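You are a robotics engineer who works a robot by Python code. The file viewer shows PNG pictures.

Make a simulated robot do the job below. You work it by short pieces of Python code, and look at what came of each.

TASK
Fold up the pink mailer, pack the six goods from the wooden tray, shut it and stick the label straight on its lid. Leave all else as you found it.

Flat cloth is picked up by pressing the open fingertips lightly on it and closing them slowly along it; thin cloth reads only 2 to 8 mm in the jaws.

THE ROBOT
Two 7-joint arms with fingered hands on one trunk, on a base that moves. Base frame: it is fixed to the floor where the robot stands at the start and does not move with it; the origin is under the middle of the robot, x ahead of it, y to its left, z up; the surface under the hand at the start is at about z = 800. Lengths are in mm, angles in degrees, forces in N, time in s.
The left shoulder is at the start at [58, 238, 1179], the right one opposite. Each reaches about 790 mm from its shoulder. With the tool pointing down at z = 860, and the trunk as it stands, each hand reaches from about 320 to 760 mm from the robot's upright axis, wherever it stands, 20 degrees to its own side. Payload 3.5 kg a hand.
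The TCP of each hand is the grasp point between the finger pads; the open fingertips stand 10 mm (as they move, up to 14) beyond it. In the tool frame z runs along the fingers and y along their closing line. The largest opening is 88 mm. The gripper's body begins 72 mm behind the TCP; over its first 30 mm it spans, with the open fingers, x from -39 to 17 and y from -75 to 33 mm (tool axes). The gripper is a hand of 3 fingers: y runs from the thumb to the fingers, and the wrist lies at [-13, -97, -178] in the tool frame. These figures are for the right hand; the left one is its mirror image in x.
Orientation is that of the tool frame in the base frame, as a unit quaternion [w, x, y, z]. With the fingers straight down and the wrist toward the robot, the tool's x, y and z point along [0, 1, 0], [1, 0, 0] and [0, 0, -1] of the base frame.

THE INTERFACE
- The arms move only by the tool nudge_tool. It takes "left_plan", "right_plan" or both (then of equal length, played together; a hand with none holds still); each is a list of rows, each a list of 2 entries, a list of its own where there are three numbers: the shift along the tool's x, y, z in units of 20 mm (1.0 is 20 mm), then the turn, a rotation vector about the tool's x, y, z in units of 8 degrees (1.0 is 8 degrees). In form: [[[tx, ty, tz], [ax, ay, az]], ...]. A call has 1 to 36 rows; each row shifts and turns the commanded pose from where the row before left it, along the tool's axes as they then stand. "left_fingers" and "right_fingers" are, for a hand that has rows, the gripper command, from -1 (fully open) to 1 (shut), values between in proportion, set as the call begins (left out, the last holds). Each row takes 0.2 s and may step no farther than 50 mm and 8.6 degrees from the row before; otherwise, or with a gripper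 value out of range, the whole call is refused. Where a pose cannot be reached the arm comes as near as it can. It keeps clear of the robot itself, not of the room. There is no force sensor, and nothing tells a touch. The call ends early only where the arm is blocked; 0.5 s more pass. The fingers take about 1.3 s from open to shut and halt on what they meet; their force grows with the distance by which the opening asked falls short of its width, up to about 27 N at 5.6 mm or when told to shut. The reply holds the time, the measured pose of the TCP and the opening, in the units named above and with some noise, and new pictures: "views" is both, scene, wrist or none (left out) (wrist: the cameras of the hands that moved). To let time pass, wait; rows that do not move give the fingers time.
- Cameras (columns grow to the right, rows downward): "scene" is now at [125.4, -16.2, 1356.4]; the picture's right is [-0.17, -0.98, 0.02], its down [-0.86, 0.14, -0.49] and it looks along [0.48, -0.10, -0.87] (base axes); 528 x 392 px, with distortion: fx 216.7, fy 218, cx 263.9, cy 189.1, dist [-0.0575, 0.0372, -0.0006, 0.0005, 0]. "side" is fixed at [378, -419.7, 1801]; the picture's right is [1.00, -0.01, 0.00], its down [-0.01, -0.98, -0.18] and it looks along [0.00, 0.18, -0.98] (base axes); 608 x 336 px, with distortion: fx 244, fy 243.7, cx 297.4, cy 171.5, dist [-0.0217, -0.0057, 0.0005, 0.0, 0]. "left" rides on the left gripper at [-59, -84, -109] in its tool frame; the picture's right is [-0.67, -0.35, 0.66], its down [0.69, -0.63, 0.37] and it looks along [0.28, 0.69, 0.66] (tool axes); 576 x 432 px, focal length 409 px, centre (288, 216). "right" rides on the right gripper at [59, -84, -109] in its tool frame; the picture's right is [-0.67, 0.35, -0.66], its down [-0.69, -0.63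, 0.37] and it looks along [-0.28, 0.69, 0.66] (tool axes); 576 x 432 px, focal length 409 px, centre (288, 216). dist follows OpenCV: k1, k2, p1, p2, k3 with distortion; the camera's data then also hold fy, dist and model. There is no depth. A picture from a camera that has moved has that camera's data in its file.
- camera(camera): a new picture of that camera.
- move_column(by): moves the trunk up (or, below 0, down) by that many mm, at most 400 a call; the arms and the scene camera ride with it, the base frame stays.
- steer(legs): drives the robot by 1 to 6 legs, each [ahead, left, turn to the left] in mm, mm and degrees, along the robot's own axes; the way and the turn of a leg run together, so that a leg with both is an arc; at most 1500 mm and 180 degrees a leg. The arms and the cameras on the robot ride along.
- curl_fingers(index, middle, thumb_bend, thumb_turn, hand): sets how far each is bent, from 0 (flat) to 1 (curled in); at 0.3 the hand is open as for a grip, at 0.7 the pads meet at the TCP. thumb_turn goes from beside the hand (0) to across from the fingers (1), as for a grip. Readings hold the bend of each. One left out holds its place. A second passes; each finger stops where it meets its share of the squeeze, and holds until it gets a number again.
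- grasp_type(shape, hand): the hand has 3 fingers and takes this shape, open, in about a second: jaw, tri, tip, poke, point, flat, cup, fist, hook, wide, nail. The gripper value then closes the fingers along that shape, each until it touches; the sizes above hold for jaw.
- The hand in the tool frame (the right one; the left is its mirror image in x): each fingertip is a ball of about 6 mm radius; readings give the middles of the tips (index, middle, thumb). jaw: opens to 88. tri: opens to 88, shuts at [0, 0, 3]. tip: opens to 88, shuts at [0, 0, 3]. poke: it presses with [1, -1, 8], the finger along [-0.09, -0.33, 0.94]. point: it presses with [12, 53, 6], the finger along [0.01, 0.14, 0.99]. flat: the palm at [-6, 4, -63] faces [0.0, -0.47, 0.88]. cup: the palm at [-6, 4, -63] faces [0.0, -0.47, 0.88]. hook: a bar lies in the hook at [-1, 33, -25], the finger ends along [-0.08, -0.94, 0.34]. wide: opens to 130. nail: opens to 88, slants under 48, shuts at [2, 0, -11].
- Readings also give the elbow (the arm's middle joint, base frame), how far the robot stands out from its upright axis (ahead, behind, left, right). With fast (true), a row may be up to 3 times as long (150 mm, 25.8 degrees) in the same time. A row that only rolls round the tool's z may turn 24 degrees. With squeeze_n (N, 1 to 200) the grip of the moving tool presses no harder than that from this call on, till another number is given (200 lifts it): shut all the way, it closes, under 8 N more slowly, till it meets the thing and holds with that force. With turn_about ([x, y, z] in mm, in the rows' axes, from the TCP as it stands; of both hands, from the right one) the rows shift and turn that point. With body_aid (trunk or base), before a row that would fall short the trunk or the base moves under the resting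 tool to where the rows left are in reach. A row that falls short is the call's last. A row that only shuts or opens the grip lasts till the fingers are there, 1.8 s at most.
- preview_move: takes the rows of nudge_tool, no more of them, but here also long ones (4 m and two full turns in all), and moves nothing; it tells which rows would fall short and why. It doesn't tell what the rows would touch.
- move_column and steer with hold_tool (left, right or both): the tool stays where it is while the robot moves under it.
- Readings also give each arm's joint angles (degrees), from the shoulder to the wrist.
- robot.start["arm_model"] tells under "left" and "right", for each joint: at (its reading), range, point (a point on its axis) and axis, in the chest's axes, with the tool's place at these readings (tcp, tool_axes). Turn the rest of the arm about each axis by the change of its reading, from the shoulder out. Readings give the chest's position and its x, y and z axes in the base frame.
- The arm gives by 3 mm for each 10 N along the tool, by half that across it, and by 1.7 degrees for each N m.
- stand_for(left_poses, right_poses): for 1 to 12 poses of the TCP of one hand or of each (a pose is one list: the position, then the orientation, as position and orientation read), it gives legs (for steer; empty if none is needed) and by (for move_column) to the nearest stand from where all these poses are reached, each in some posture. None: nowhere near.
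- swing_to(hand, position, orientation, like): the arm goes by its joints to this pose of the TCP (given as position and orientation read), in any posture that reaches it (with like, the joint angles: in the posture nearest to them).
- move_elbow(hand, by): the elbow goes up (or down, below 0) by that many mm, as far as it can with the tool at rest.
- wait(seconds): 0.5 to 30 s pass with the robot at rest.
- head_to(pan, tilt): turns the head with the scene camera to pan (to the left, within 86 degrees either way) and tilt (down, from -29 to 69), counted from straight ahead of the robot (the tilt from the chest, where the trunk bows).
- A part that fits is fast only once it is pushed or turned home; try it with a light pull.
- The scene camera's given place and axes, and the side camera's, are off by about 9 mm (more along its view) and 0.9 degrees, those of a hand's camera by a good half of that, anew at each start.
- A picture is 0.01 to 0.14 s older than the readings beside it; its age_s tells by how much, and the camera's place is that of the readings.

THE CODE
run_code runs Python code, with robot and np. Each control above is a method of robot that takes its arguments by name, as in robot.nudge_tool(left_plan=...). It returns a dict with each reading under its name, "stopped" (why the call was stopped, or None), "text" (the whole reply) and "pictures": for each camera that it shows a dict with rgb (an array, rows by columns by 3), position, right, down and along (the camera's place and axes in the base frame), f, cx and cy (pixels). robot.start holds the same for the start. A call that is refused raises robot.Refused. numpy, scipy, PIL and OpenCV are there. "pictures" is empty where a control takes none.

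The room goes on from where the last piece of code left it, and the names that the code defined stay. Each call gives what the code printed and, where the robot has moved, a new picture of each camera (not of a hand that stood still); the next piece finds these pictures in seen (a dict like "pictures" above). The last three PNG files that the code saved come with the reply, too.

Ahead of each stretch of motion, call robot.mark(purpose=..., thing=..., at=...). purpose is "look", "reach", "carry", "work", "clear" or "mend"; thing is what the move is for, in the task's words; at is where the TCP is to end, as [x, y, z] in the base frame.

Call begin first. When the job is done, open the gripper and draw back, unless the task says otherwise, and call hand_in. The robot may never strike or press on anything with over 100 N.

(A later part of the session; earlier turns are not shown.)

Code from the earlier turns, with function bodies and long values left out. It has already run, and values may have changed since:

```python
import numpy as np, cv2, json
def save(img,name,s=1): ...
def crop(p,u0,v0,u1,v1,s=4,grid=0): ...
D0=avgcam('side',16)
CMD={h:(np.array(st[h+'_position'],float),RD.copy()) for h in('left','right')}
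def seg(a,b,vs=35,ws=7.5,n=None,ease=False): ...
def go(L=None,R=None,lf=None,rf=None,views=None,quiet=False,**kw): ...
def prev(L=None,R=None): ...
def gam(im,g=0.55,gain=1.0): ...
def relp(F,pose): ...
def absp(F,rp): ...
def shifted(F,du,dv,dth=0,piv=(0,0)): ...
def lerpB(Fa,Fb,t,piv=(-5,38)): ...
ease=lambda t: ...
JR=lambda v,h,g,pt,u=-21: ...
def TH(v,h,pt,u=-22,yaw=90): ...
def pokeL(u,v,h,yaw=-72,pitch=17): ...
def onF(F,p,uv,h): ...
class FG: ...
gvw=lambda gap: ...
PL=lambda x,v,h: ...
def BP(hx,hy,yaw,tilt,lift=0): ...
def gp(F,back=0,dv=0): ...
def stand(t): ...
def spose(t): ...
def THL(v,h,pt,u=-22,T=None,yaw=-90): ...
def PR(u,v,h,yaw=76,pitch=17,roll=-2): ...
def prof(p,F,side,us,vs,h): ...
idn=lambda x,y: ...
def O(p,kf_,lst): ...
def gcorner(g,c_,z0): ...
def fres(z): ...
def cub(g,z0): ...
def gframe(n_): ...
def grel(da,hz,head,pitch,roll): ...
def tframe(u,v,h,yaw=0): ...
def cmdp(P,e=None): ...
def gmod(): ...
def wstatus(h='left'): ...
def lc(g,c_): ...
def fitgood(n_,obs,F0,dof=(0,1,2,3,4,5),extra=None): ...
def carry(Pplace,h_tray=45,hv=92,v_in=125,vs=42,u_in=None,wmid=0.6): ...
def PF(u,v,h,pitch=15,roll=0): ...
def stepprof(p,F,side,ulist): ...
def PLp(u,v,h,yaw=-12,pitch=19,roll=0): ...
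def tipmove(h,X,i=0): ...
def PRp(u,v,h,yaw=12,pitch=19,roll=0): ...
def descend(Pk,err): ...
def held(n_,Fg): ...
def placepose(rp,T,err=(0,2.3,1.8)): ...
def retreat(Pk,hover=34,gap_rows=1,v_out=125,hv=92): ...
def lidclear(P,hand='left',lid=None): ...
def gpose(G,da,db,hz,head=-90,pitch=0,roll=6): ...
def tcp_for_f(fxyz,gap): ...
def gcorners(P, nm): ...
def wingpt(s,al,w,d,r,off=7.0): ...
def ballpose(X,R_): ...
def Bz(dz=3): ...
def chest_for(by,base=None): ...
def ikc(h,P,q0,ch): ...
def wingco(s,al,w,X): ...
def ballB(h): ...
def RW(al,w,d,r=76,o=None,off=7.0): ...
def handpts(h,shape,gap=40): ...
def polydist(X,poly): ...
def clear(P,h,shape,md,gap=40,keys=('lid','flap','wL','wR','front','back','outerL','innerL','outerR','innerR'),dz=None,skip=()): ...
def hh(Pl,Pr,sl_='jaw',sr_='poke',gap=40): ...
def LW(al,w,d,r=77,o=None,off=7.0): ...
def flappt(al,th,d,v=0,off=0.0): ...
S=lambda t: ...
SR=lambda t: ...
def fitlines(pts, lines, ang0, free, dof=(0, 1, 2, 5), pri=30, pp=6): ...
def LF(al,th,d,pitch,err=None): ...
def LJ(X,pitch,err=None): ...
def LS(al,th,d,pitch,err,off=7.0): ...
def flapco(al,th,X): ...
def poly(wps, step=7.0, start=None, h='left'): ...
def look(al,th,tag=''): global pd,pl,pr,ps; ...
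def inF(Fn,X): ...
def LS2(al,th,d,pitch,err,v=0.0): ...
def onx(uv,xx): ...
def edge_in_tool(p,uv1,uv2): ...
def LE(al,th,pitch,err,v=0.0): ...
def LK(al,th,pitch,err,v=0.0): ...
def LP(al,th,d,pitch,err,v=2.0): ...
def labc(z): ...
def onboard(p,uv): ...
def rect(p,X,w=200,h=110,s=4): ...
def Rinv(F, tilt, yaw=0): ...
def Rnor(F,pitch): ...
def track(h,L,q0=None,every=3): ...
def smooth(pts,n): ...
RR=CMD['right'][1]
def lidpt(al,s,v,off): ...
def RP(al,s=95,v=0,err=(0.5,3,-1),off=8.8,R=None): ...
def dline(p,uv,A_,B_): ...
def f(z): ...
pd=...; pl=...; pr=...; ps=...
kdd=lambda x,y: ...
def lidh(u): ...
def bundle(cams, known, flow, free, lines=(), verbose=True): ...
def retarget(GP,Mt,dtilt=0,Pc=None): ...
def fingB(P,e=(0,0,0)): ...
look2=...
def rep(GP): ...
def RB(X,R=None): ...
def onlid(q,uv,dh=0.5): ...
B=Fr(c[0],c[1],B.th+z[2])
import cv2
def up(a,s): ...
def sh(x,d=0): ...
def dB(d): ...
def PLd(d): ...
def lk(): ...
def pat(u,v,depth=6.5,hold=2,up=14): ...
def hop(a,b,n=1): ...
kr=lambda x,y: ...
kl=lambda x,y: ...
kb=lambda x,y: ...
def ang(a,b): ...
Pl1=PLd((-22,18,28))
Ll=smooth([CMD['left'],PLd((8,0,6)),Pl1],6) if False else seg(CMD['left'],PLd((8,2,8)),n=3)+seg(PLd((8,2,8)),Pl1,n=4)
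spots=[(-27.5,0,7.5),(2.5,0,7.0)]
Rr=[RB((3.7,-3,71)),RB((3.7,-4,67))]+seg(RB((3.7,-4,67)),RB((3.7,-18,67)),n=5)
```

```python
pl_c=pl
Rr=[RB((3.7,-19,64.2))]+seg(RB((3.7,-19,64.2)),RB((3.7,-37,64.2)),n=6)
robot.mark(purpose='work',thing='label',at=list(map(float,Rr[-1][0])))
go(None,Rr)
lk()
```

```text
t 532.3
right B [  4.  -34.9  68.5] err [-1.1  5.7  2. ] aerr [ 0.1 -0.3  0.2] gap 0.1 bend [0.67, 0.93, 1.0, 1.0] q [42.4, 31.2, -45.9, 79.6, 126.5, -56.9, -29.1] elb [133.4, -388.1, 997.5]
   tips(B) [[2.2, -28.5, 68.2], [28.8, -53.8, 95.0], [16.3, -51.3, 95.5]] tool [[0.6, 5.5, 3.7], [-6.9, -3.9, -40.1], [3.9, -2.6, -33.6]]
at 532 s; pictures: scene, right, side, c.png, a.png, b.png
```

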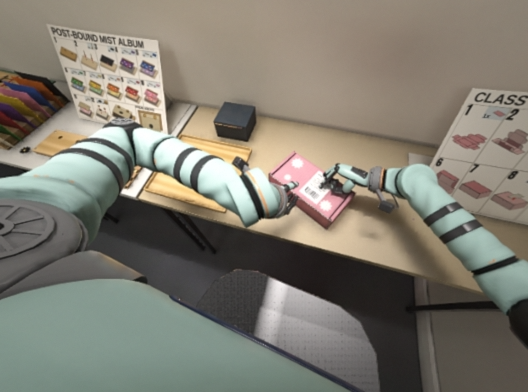

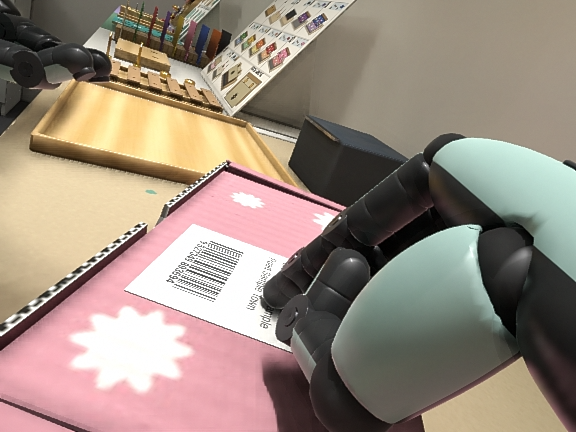

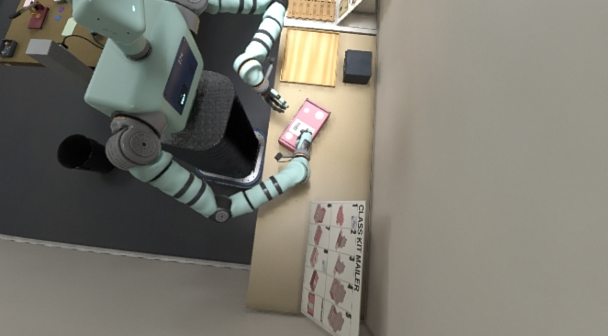

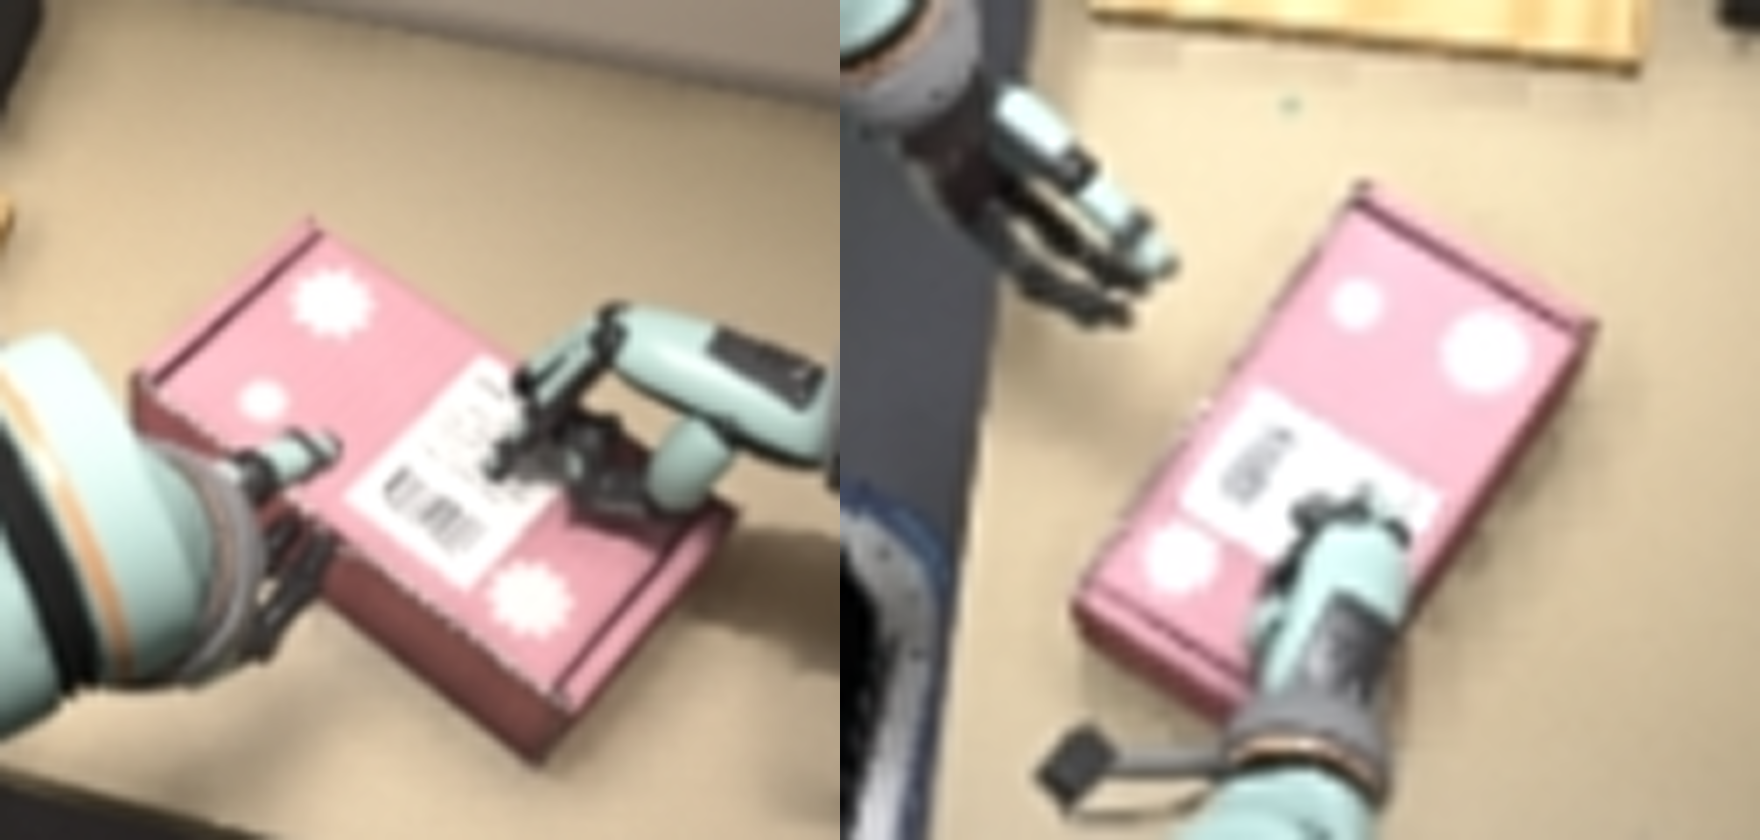

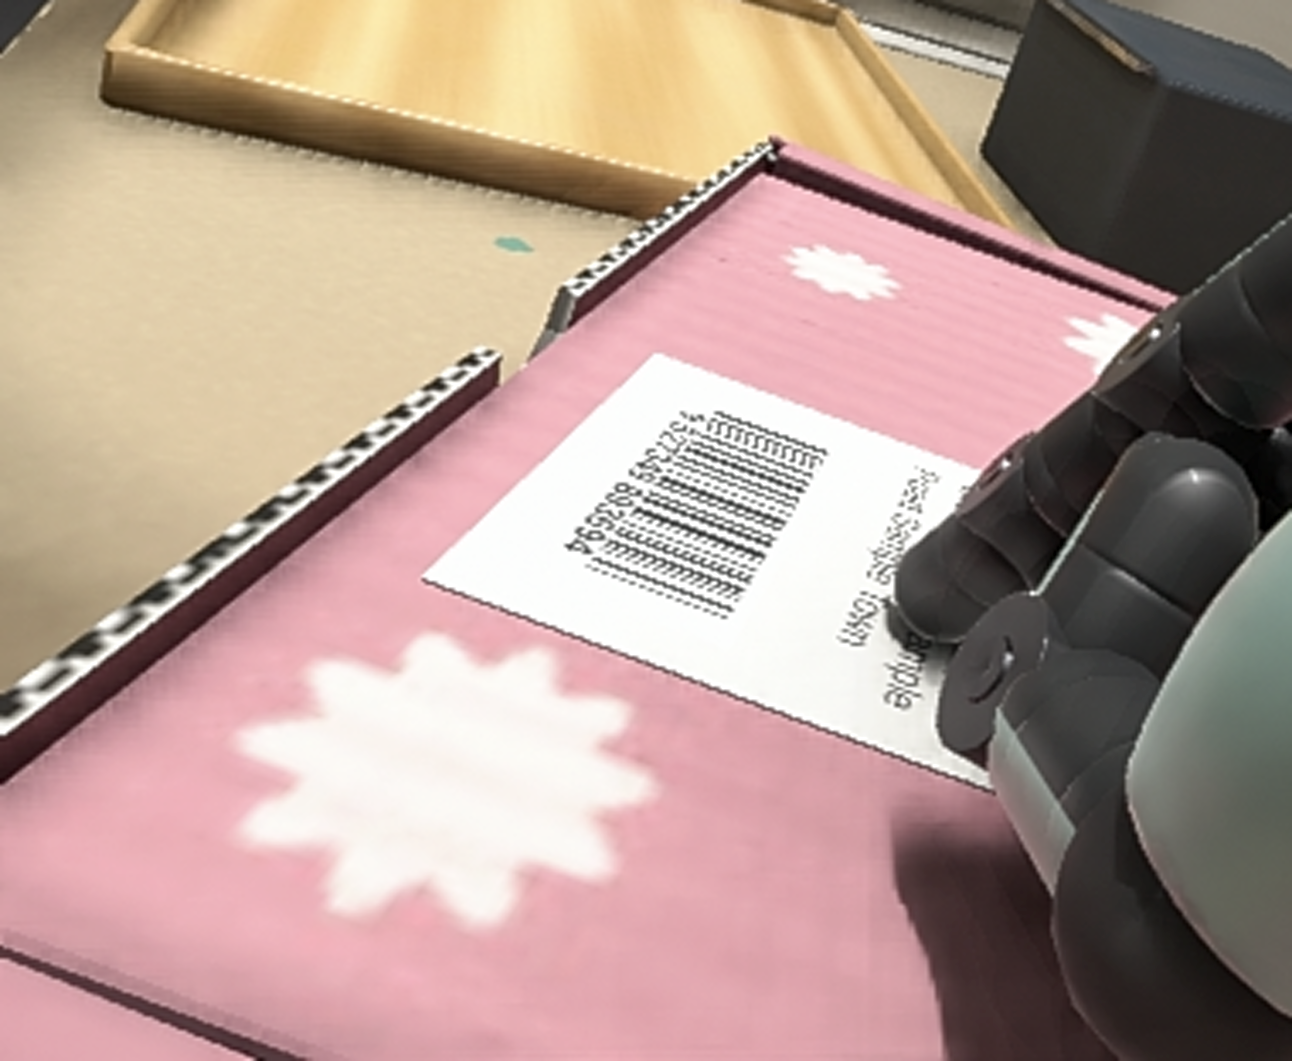

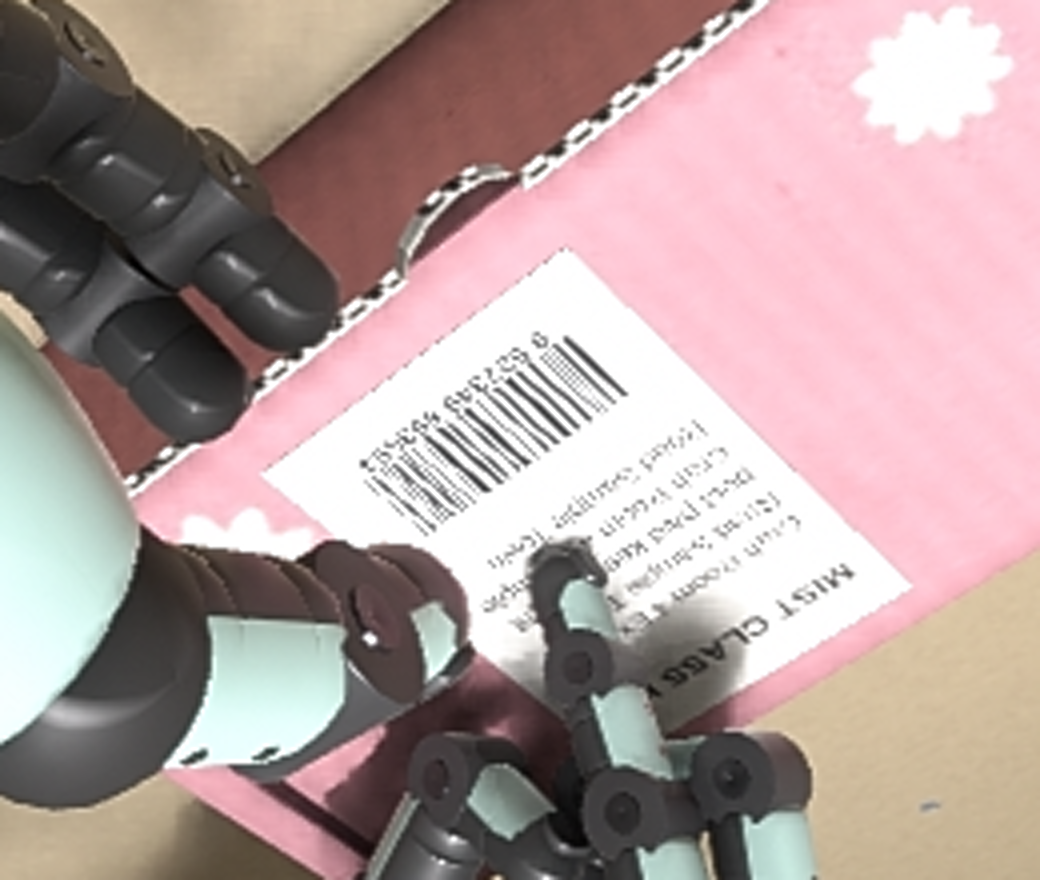

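```python
from scipy.spatial.transform import Rotation as Rot
Rz=lambda a: Rot.from_euler('z',a,degrees=True).as_matrix()
Pl2=(np.array([410.,130.,1010.]),Rz(15)@CMD['left'][1])
Ll=seg(CMD['left'],Pl2,n=8)
print(track('left',Ll))
p=pat(33,-20,depth=7,hold=3,up=13)
Rr1=[RB((3.7,-35,69)),RB((7,-33,75)),RB((20,-27,77))]+p
Pr2=(np.array([410.,-190.,1000.]),RR)
Rr2=seg(Rr1[-1],RB((34,-28,100)),n=2)+seg(RB((34,-28,100)),Pr2,n=6)
print(track('right',Rr1+Rr2))
print(prev(Ll,Rr2)['text'] if False else '')
```

```text
0 [56, 49, -71, 140, 64, -104, -64] 0.0 0.0 dq 3 elb [312, 352, 1082] wr [236, 75, 1094]
3 [8, -20, -9, 141, 46, -149, -132] 1.0 0.2 dq 41 elb [61, 120, 914] wr [256, 113, 1124]
4 [12, -20, -4, 141, 53, -157, -126] 4.1 0.6 dq 8 elb [80, 117, 917] wr [267, 124, 1135]
5 [15, -20, 0, 141, 56, -161, -123] 7.4 0.5 dq 4 elb [94, 114, 919] wr [275, 134, 1142]
6 [18, -20, 4, 141, 56, -161, -125] 11.1 1.2 dq 4 elb [105, 113, 922] wr [281, 145, 1146]
7 [20, -20, 8, 141, 55, -161, -126] 13.9 2.3 dq 4 elb [116, 111, 925] wr [287, 156, 1152]
[  20.27753289  -20.            8.03174896  141.           55.10612254
 -161.         -126.25683485]
0 [42, 32, -45, 79, 127, -58, -29] 0.0 0.0 dq 1 elb [132, -389, 1000] wr [389, -266, 964]
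3 [47, 28, -44, 70, 131, -62, -31] 0.0 0.0 dq 5 elb [157, -373, 1011] wr [422, -271, 972]
6 [46, 27, -44, 67, 132, -63, -33] 0.0 0.0 dq 1 elb [156, -366, 1006] wr [422, -271, 958]
9 [46, 27, -44, 67, 132, -63, -33] 0.0 0.0 dq 0 elb [156, -366, 1006] wr [422, -271, 958]
12 [47, 30, -44, 72, 131, -62, -29] 0.0 0.0 dq 3 elb [155, -380, 1015] wr [420, -274, 983]
15 [48, 38, -43, 81, 134, -64, -23] 0.0 0.0 dq 3 elb [144, -415, 1036] wr [411, -308, 1027]
18 [48, 47, -39, 86, 141, -68, -19] 0.0 0.0 dq 3 elb [129, -450, 1064] wr [399, -354, 1076]
19 [48, 49, -38, 87, 143, -70, -18] 0.0 0.0 dq 3 elb [123, -460, 1073] wr [395, -370, 1092]
[ 48.32215052  49.41297806 -37.87215611  87.28451773 143.07998077
 -70.03822091 -18.26809419]
at 532 s; pictures: none, as the robot has not moved
```

```python
S=np.array([55.,227.,0.])
def swingL(a,dz,dr=0):
    p=CMD['left'][0]-S; r=np.linalg.norm(p[:2]); p=np.array([p[0]*(1+dr/r),p[1]*(1+dr/r),p[2]+dz])
    return (S+Rz(a)@p, Rz(a)@CMD['left'][1])
n=8
Ll=[swingL(24*s,30*min(1,1.6*s),22*s) for s in (np.arange(1,n+1)/n)]
print(np.round([inF(B,l[0]) for l in Ll]),Ll[-1][0])
print(track('left',Ll))
```

```text
[[-87.  15. 135.]
 [-84.  35. 141.]
 [-82.  54. 147.]
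 [-81.  74. 153.]
 [-81.  94. 159.]
 [-83. 115. 159.]
 [-85. 135. 159.]
 [-88. 155. 159.]] [432.86726262 127.85069361 959.10013796]
0 [56, 48, -71, 138, 64, -104, -64] 0.0 0.0 dq 2 elb [312, 348, 1079] wr [240, 70, 1090]
3 [56, 56, -67, 138, 68, -103, -62] 0.0 0.0 dq 3 elb [306, 382, 1108] wr [269, 97, 1108]
6 [54, 64, -63, 137, 69, -99, -61] 0.0 0.0 dq 3 elb [288, 417, 1129] wr [295, 130, 1114]
7 [53, 67, -62, 137, 69, -98, -61] 0.0 0.0 dq 3 elb [281, 428, 1136] wr [302, 142, 1114]
[ 53.46794178  67.11681957 -62.12506207 136.74006942  69.12354877
 -97.52363032 -61.0957934 ]
at 532 s; pictures: none, as the robot has not moved
```

```python
robot.mark(purpose='work',thing='label',at=list(map(float,Rr1[-3][0])))
go(None,Rr1+seg(Rr1[-1],RB((34,-28,100)),n=2))
look2()
save(gam(crop(pr,0,120,380,432,s=3.4),0.9),'a.png')
save(crop(pl,200,40,576,432,s=3),'b.png')
```

```text
t 535.6
right B [ 34.3 -26.3 100.3] err [-1.1  5.2 -2. ] aerr [-0.3 -0.2  0.3] gap 0.1 bend [0.71, 0.93, 1.0, 1.0] q [47.8, 30.9, -44.3, 75.7, 129.0, -61.1, -25.7] elb [155.4, -385.7, 1020.9]
   tips(B) [[30.8, -28.2, 98.8], [59.2, -45.0, 126.9], [45.9, -43.0, 128.2]] tool [[2.6, -2.6, 2.1], [-6.9, -3.9, -40.1], [5.0, -2.7, -34.0]]
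at 536 s; pictures: scene, right, side, c.png, a.png, b.png
```

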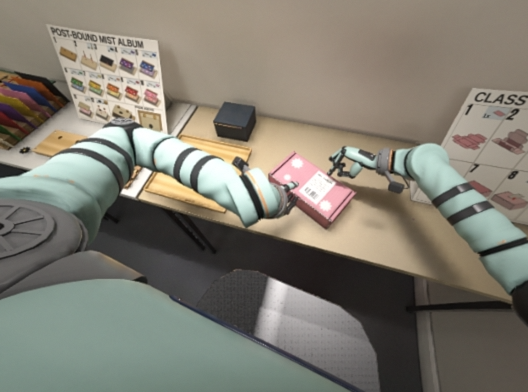

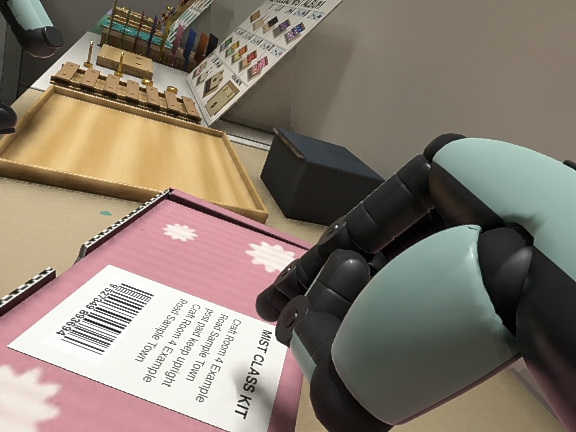

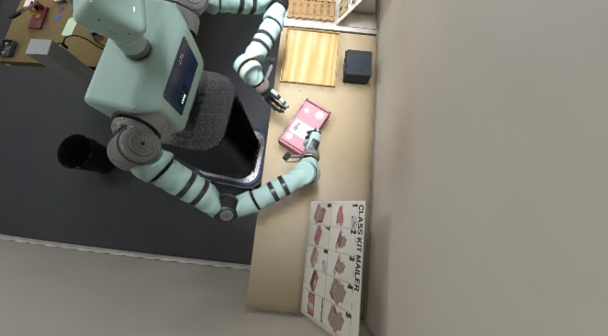

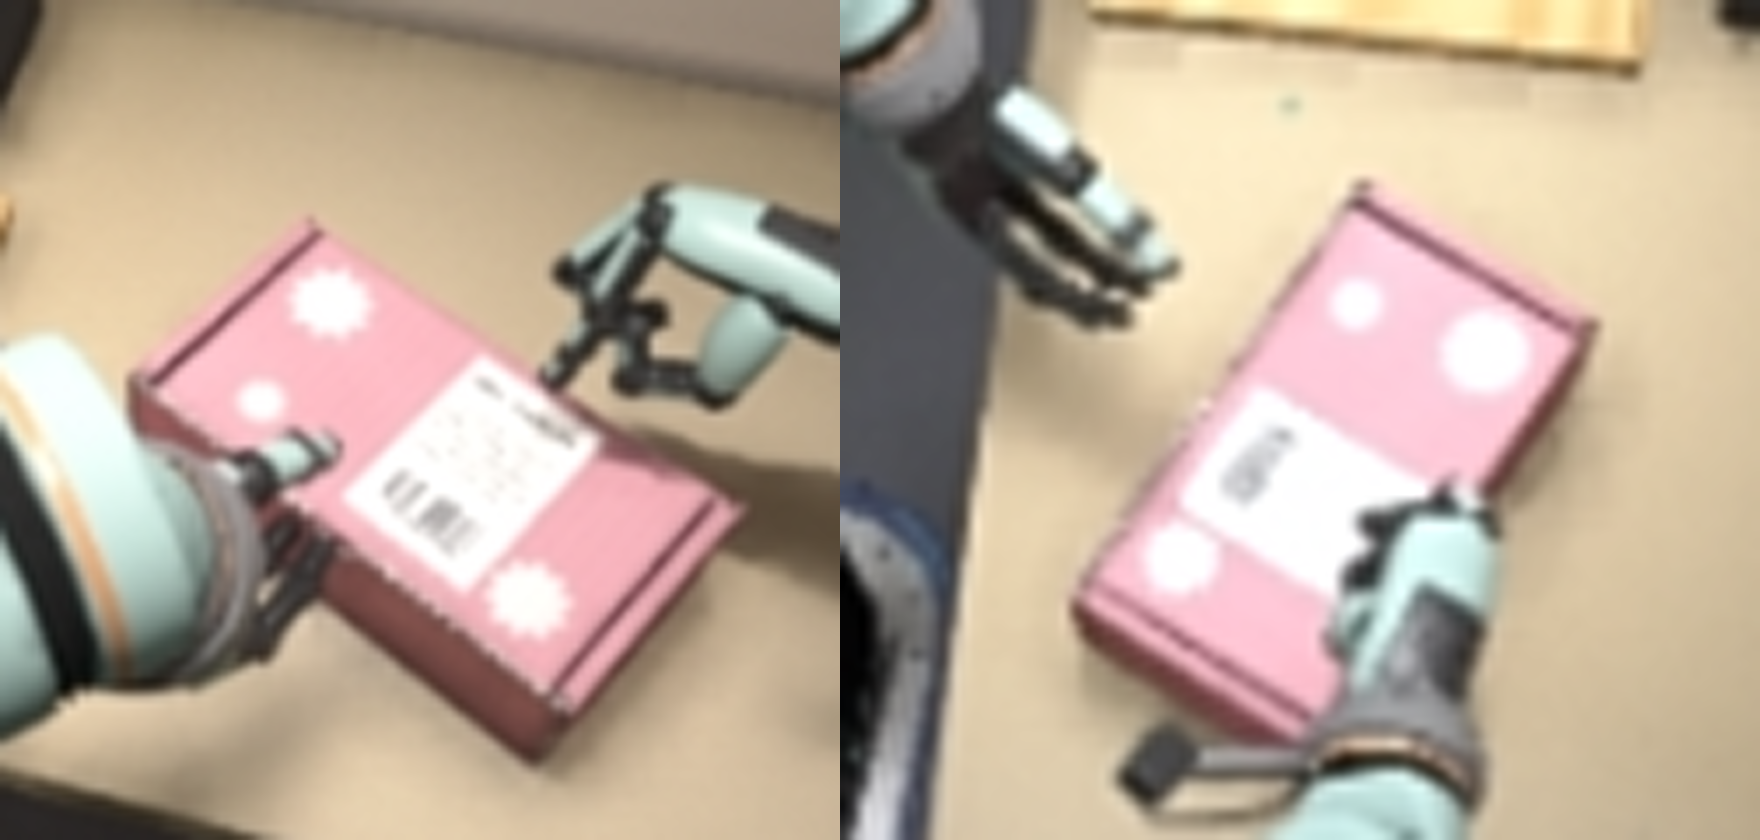

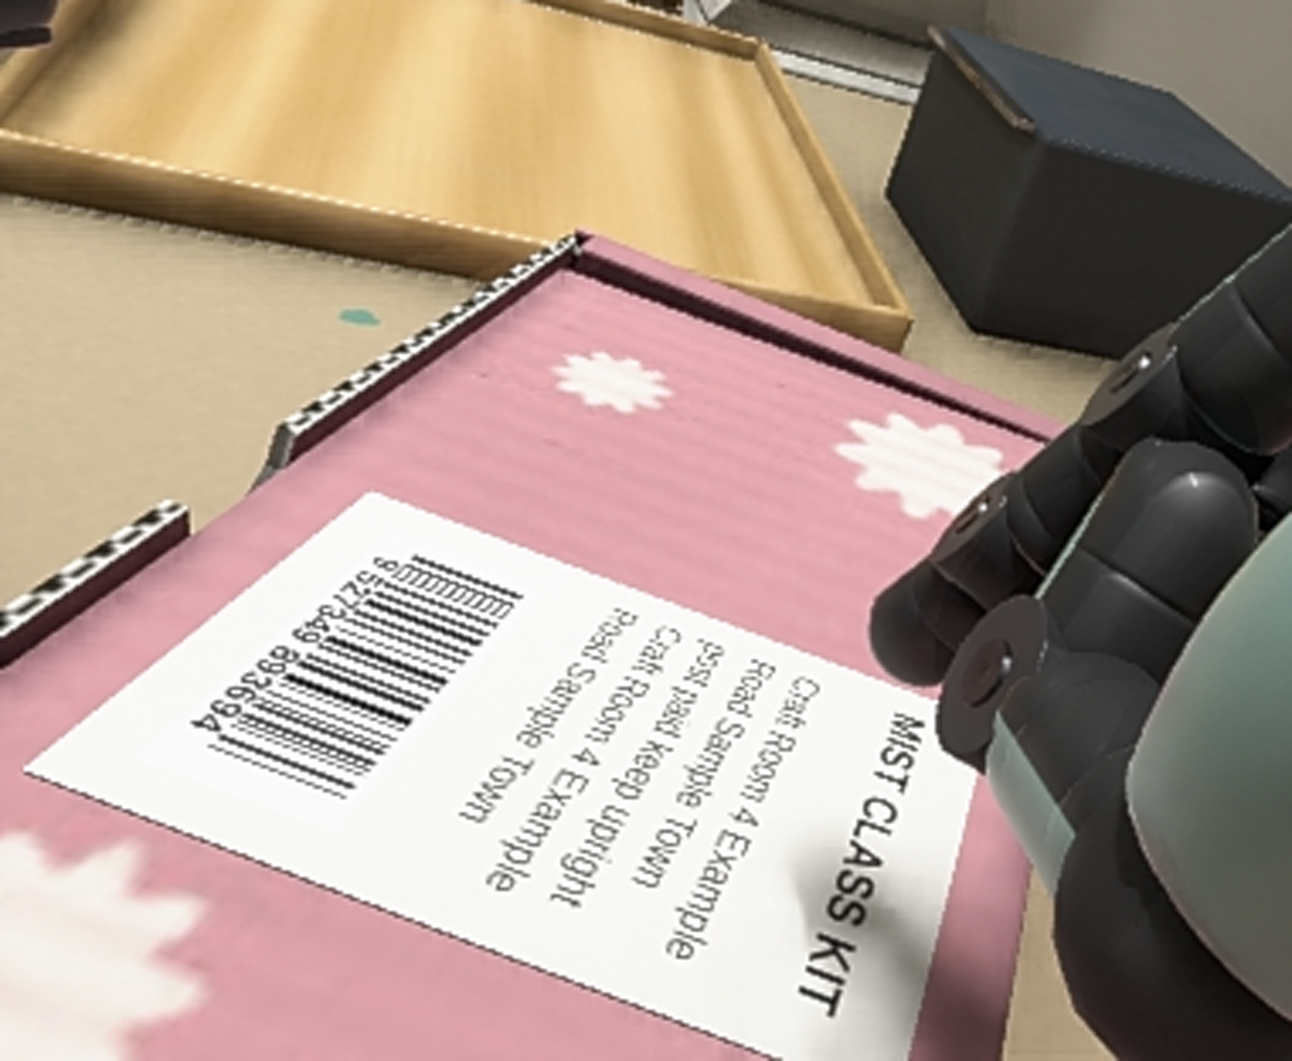

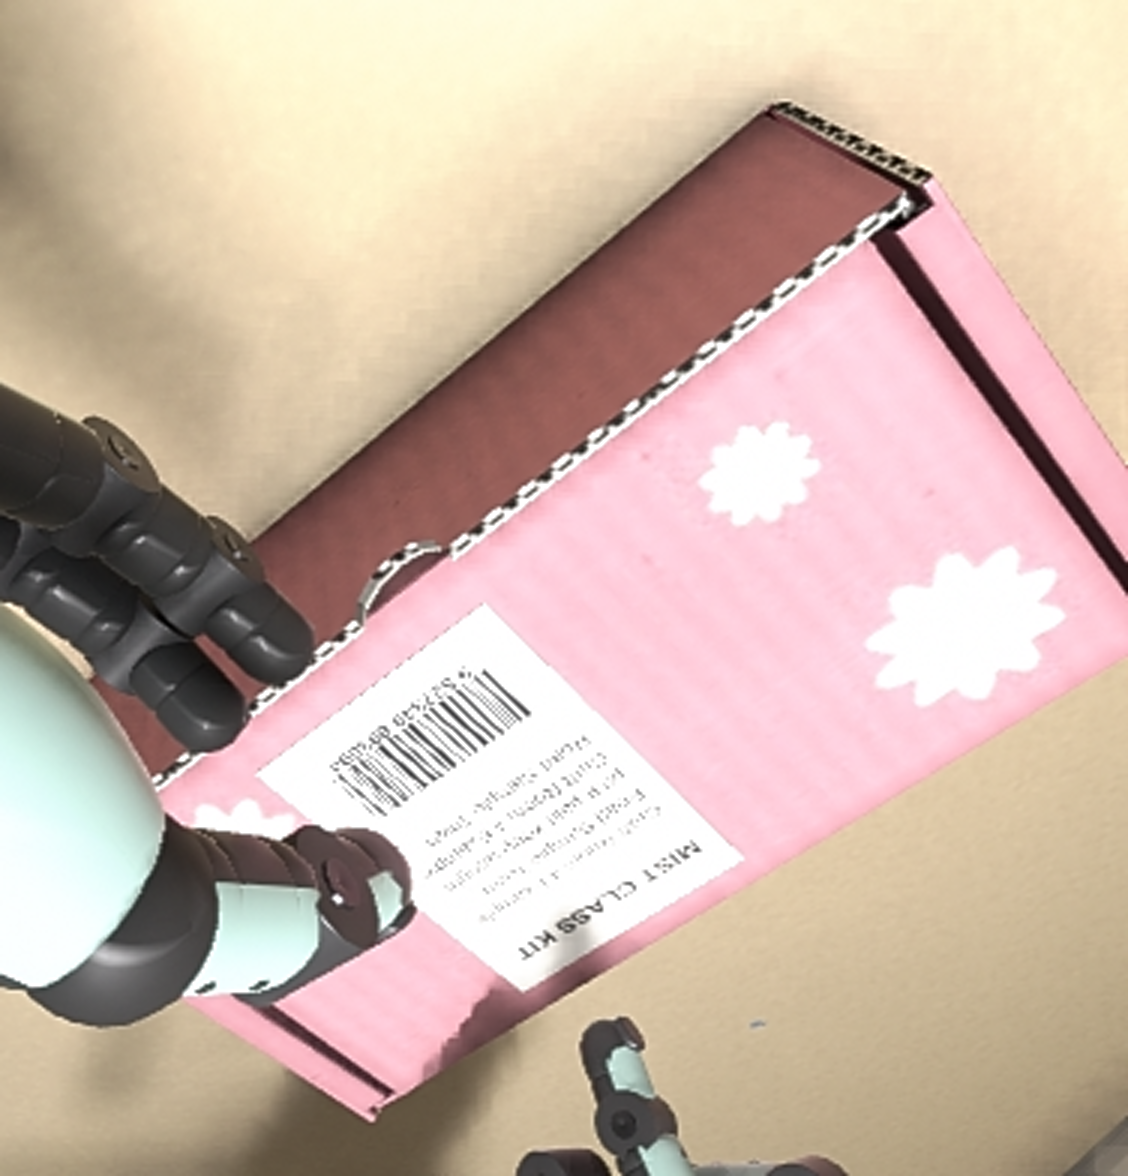

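```python
Rr2=seg(CMD['right'],Pr2,n=8)
robot.mark(purpose='clear',thing='pink mailer',at=list(map(float,Pr2[0])))
go(Ll,Rr2,lf=-1)
r=robot.grasp_type(shape='jaw',hand='right')
print(r['stopped'],r['right_finger_gap'],r['left_finger_gap'],r['right_position'],r['left_position'])
look2()
save(crop(ps,0,0,528,392,s=3),'a.png')
save(crop(pd,200,0,420,336,s=4),'b.png')
```

```text
t 537.7
left B [-91.  155.6 161.9] err [-2.7  0.3  2.8] aerr [-0.3 -0.   0. ] gap 82.0 bend [0.32, 0.31, 0.33, 0.97] q [52.8, 68.5, -61.2, 138.2, 69.5, -97.2, -61.0] elb [276.8, 429.2, 1140.9]
   tips(B) [[-104.0, 149.6, 116.6], [-97.2, 136.5, 116.0], [-75.7, 168.4, 207.7]] tool [[-4.3, 47.2, 2.9], [10.4, 48.9, 3.7], [-0.7, -49.9, 1.6]]
right B [  70.  -116.8  201.2] err [2.2 5.8 1.2] aerr [-0.3 -0.2  0.3] gap 0.1 bend [0.72, 0.93, 1.0, 1.0] q [49.2, 48.6, -38.2, 87.4, 141.6, -69.8, -17.0] elb [128.6, -458.8, 1072.2]
   tips(B) [[66.5, -118.6, 199.7], [94.8, -135.4, 227.8], [81.6, -133.4, 229.1]] tool [[2.6, -2.6, 2.1], [-6.9, -3.9, -40.1], [5.0, -2.7, -34.0]]
None 80.3 82.0 [415.2, -186.1, 1000.8] [431.0, 129.3, 961.9]
at 539 s; pictures: scene, right, left, side, c.png, a.png, b.png
```

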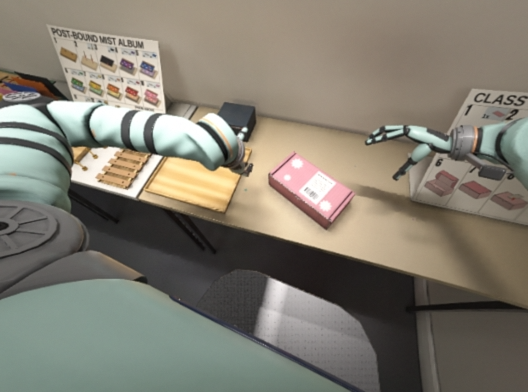

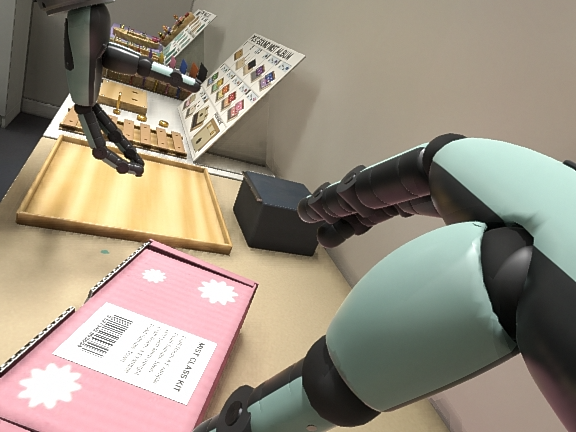

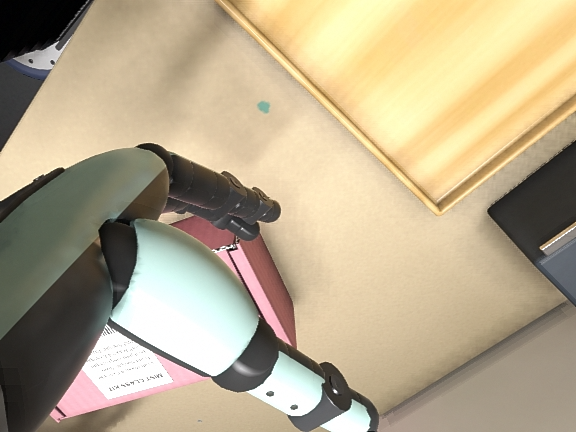

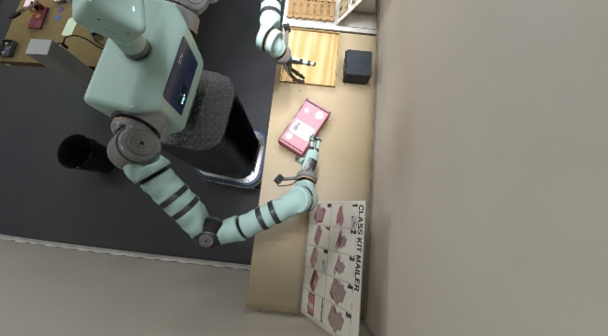

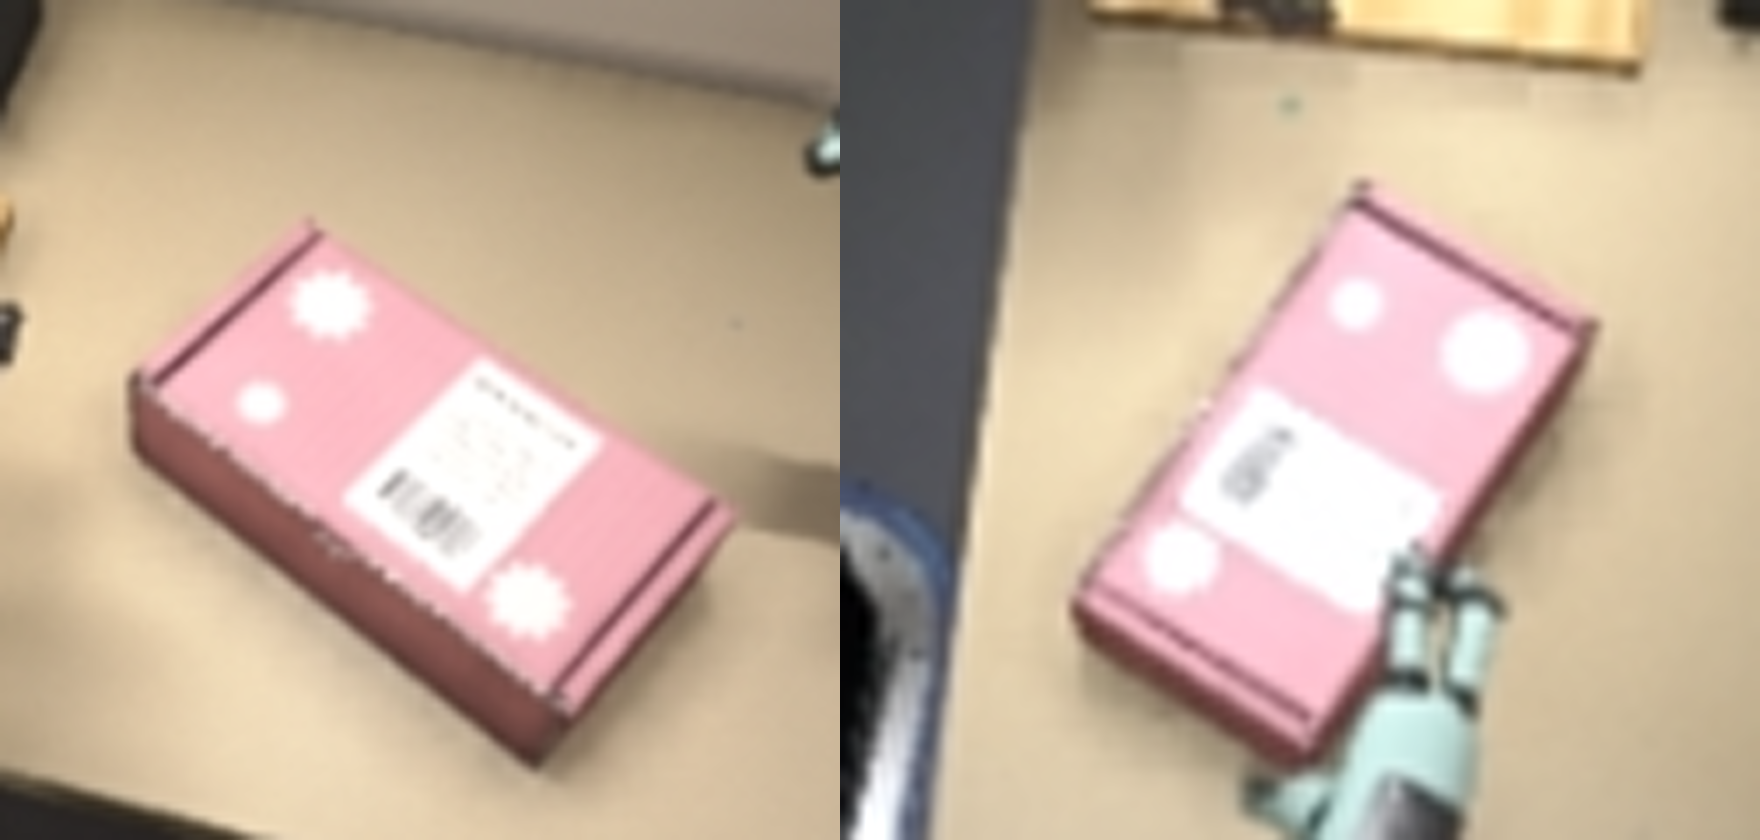

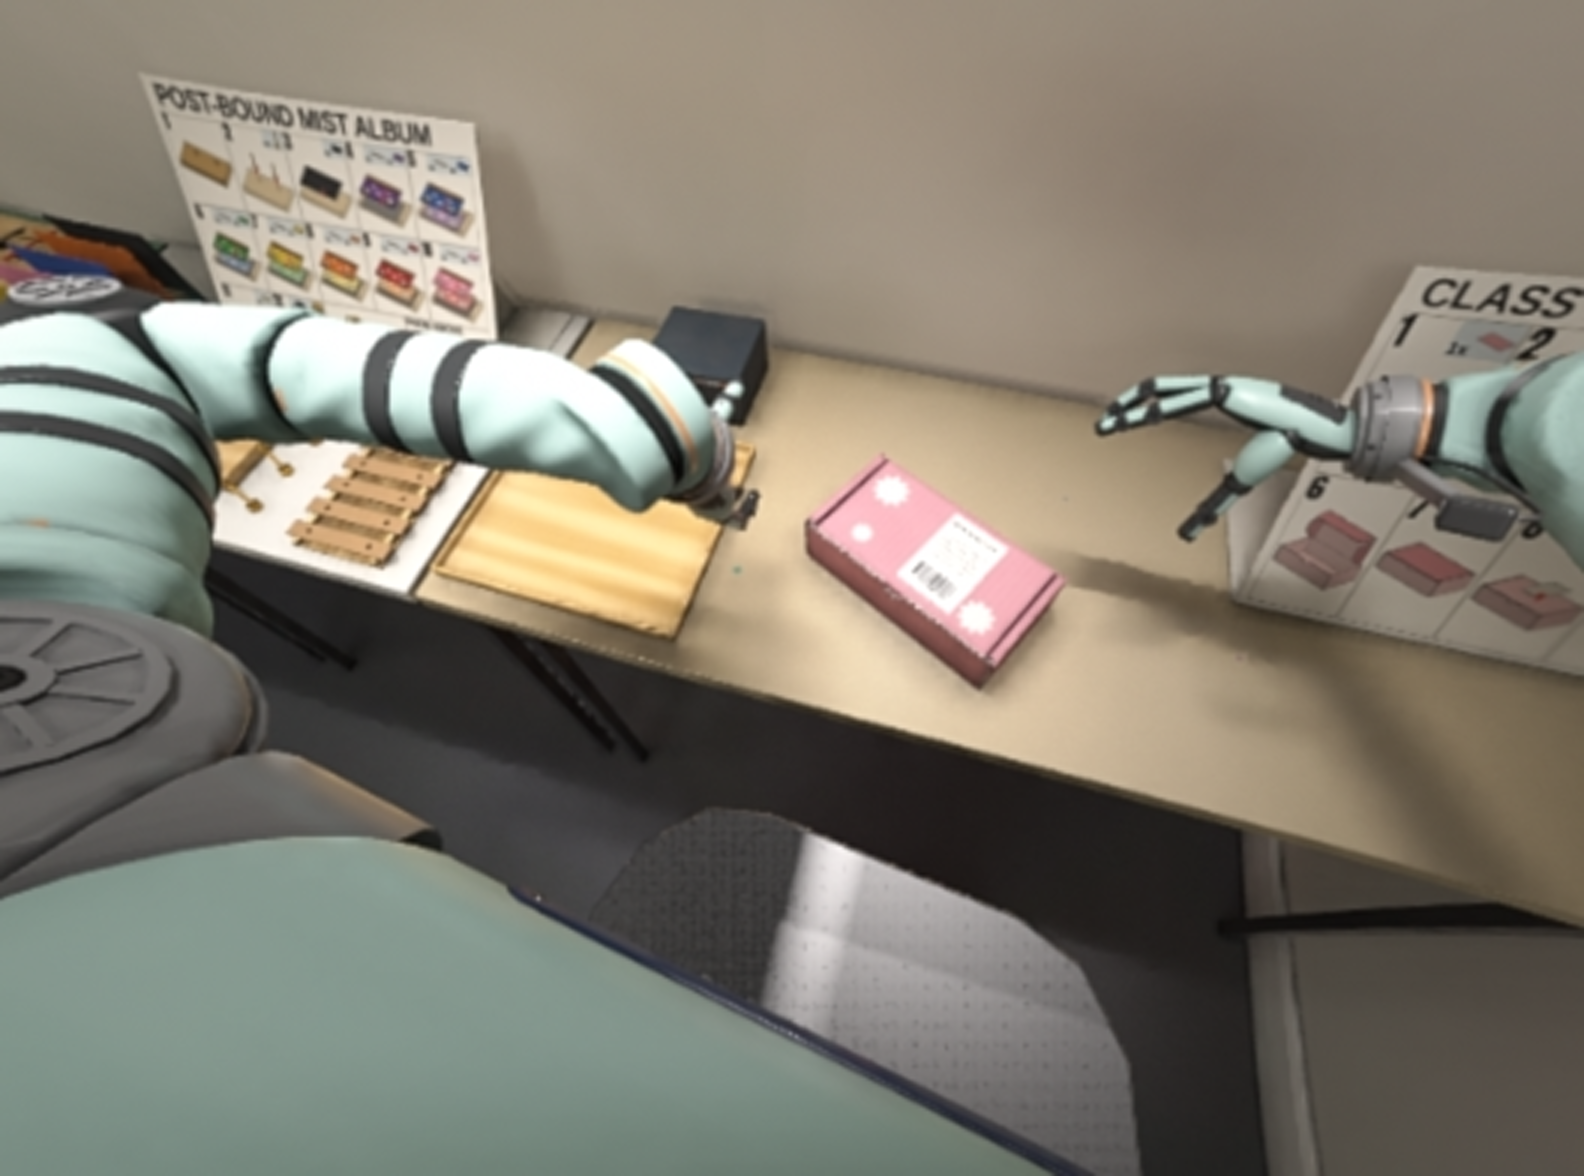

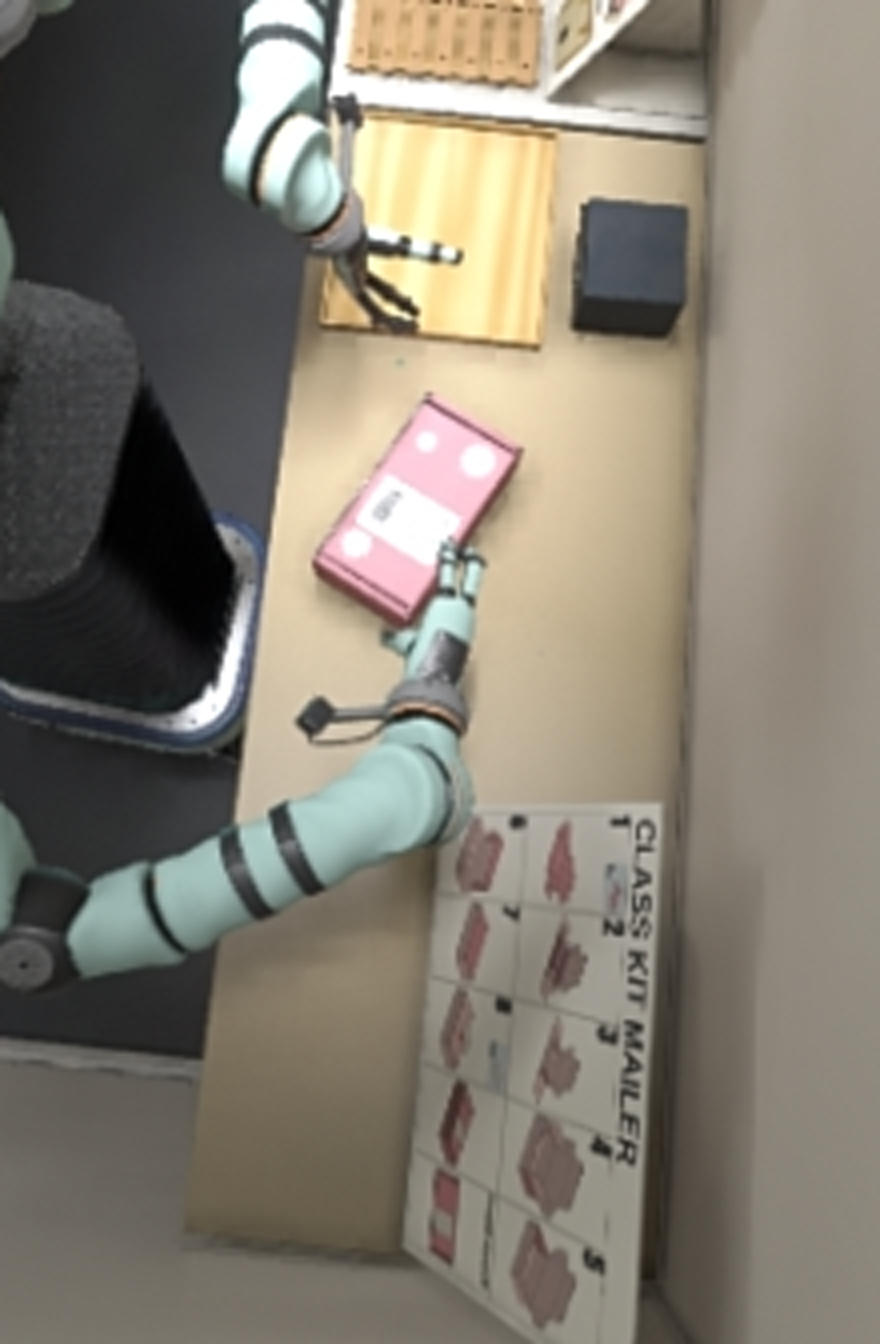

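```python
a=crop(D0,150,0,420,336,s=3); b=crop(pd,150,0,420,336,s=3)
save(np.hstack([np.array(a),np.array(b)]),'a.png')
save(crop(pr,0,220,290,432,s=5),'b.png')
# label outline from the right camera, rectified onto the lid
im=np.clip(pr['rgb'],0,255).astype(np.uint8)
us=np.arange(70,-70,-0.25); vs=np.arange(125,-125,-0.25)
U,V=np.meshgrid(us,vs,indexing='ij')
Xb=np.stack([U,V,64.6-(56-U)*0.05],-1).reshape(-1,3)
Xw=Xb@B.R.T+B.p(np.zeros(3)) if callable(B.p) else Xb@B.R.T+B.o
d=Xw-np.array(pr['position']); zc=d@np.array(pr['along'])
mx=(pr['cx']+pr['f']*(d@np.array(pr['right']))/zc).reshape(U.shape).astype(np.float32)
my=(pr['cy']+pr['f']*(d@np.array(pr['down']))/zc).reshape(U.shape).astype(np.float32)
top=cv2.remap(im,mx,my,cv2.INTER_CUBIC)
save(top,'c.png')
m=((top[...,1]>205)&(top[...,2]>195)).astype(np.uint8)
m=cv2.morphologyEx(m,cv2.MORPH_OPEN,np.ones((5,5),np.uint8))
cs,_=cv2.findContours(m,cv2.RETR_EXTERNAL,cv2.CHAIN_APPROX_NONE)
c=max(cs,key=cv2.contourArea); (cx,cy),(w,h),an=cv2.minAreaRect(c)
print('label centre u,v',70-cy/4,125-cx/4,'size',w/4,h/4,'angle',an)
```

```text
label centre u,v 0.6241912841796875 -22.619384765625 size 62.33699035644531 93.26021575927734 angle 1.2825270891189575
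at 539 s; pictures: a.png, b.png, c.png
```

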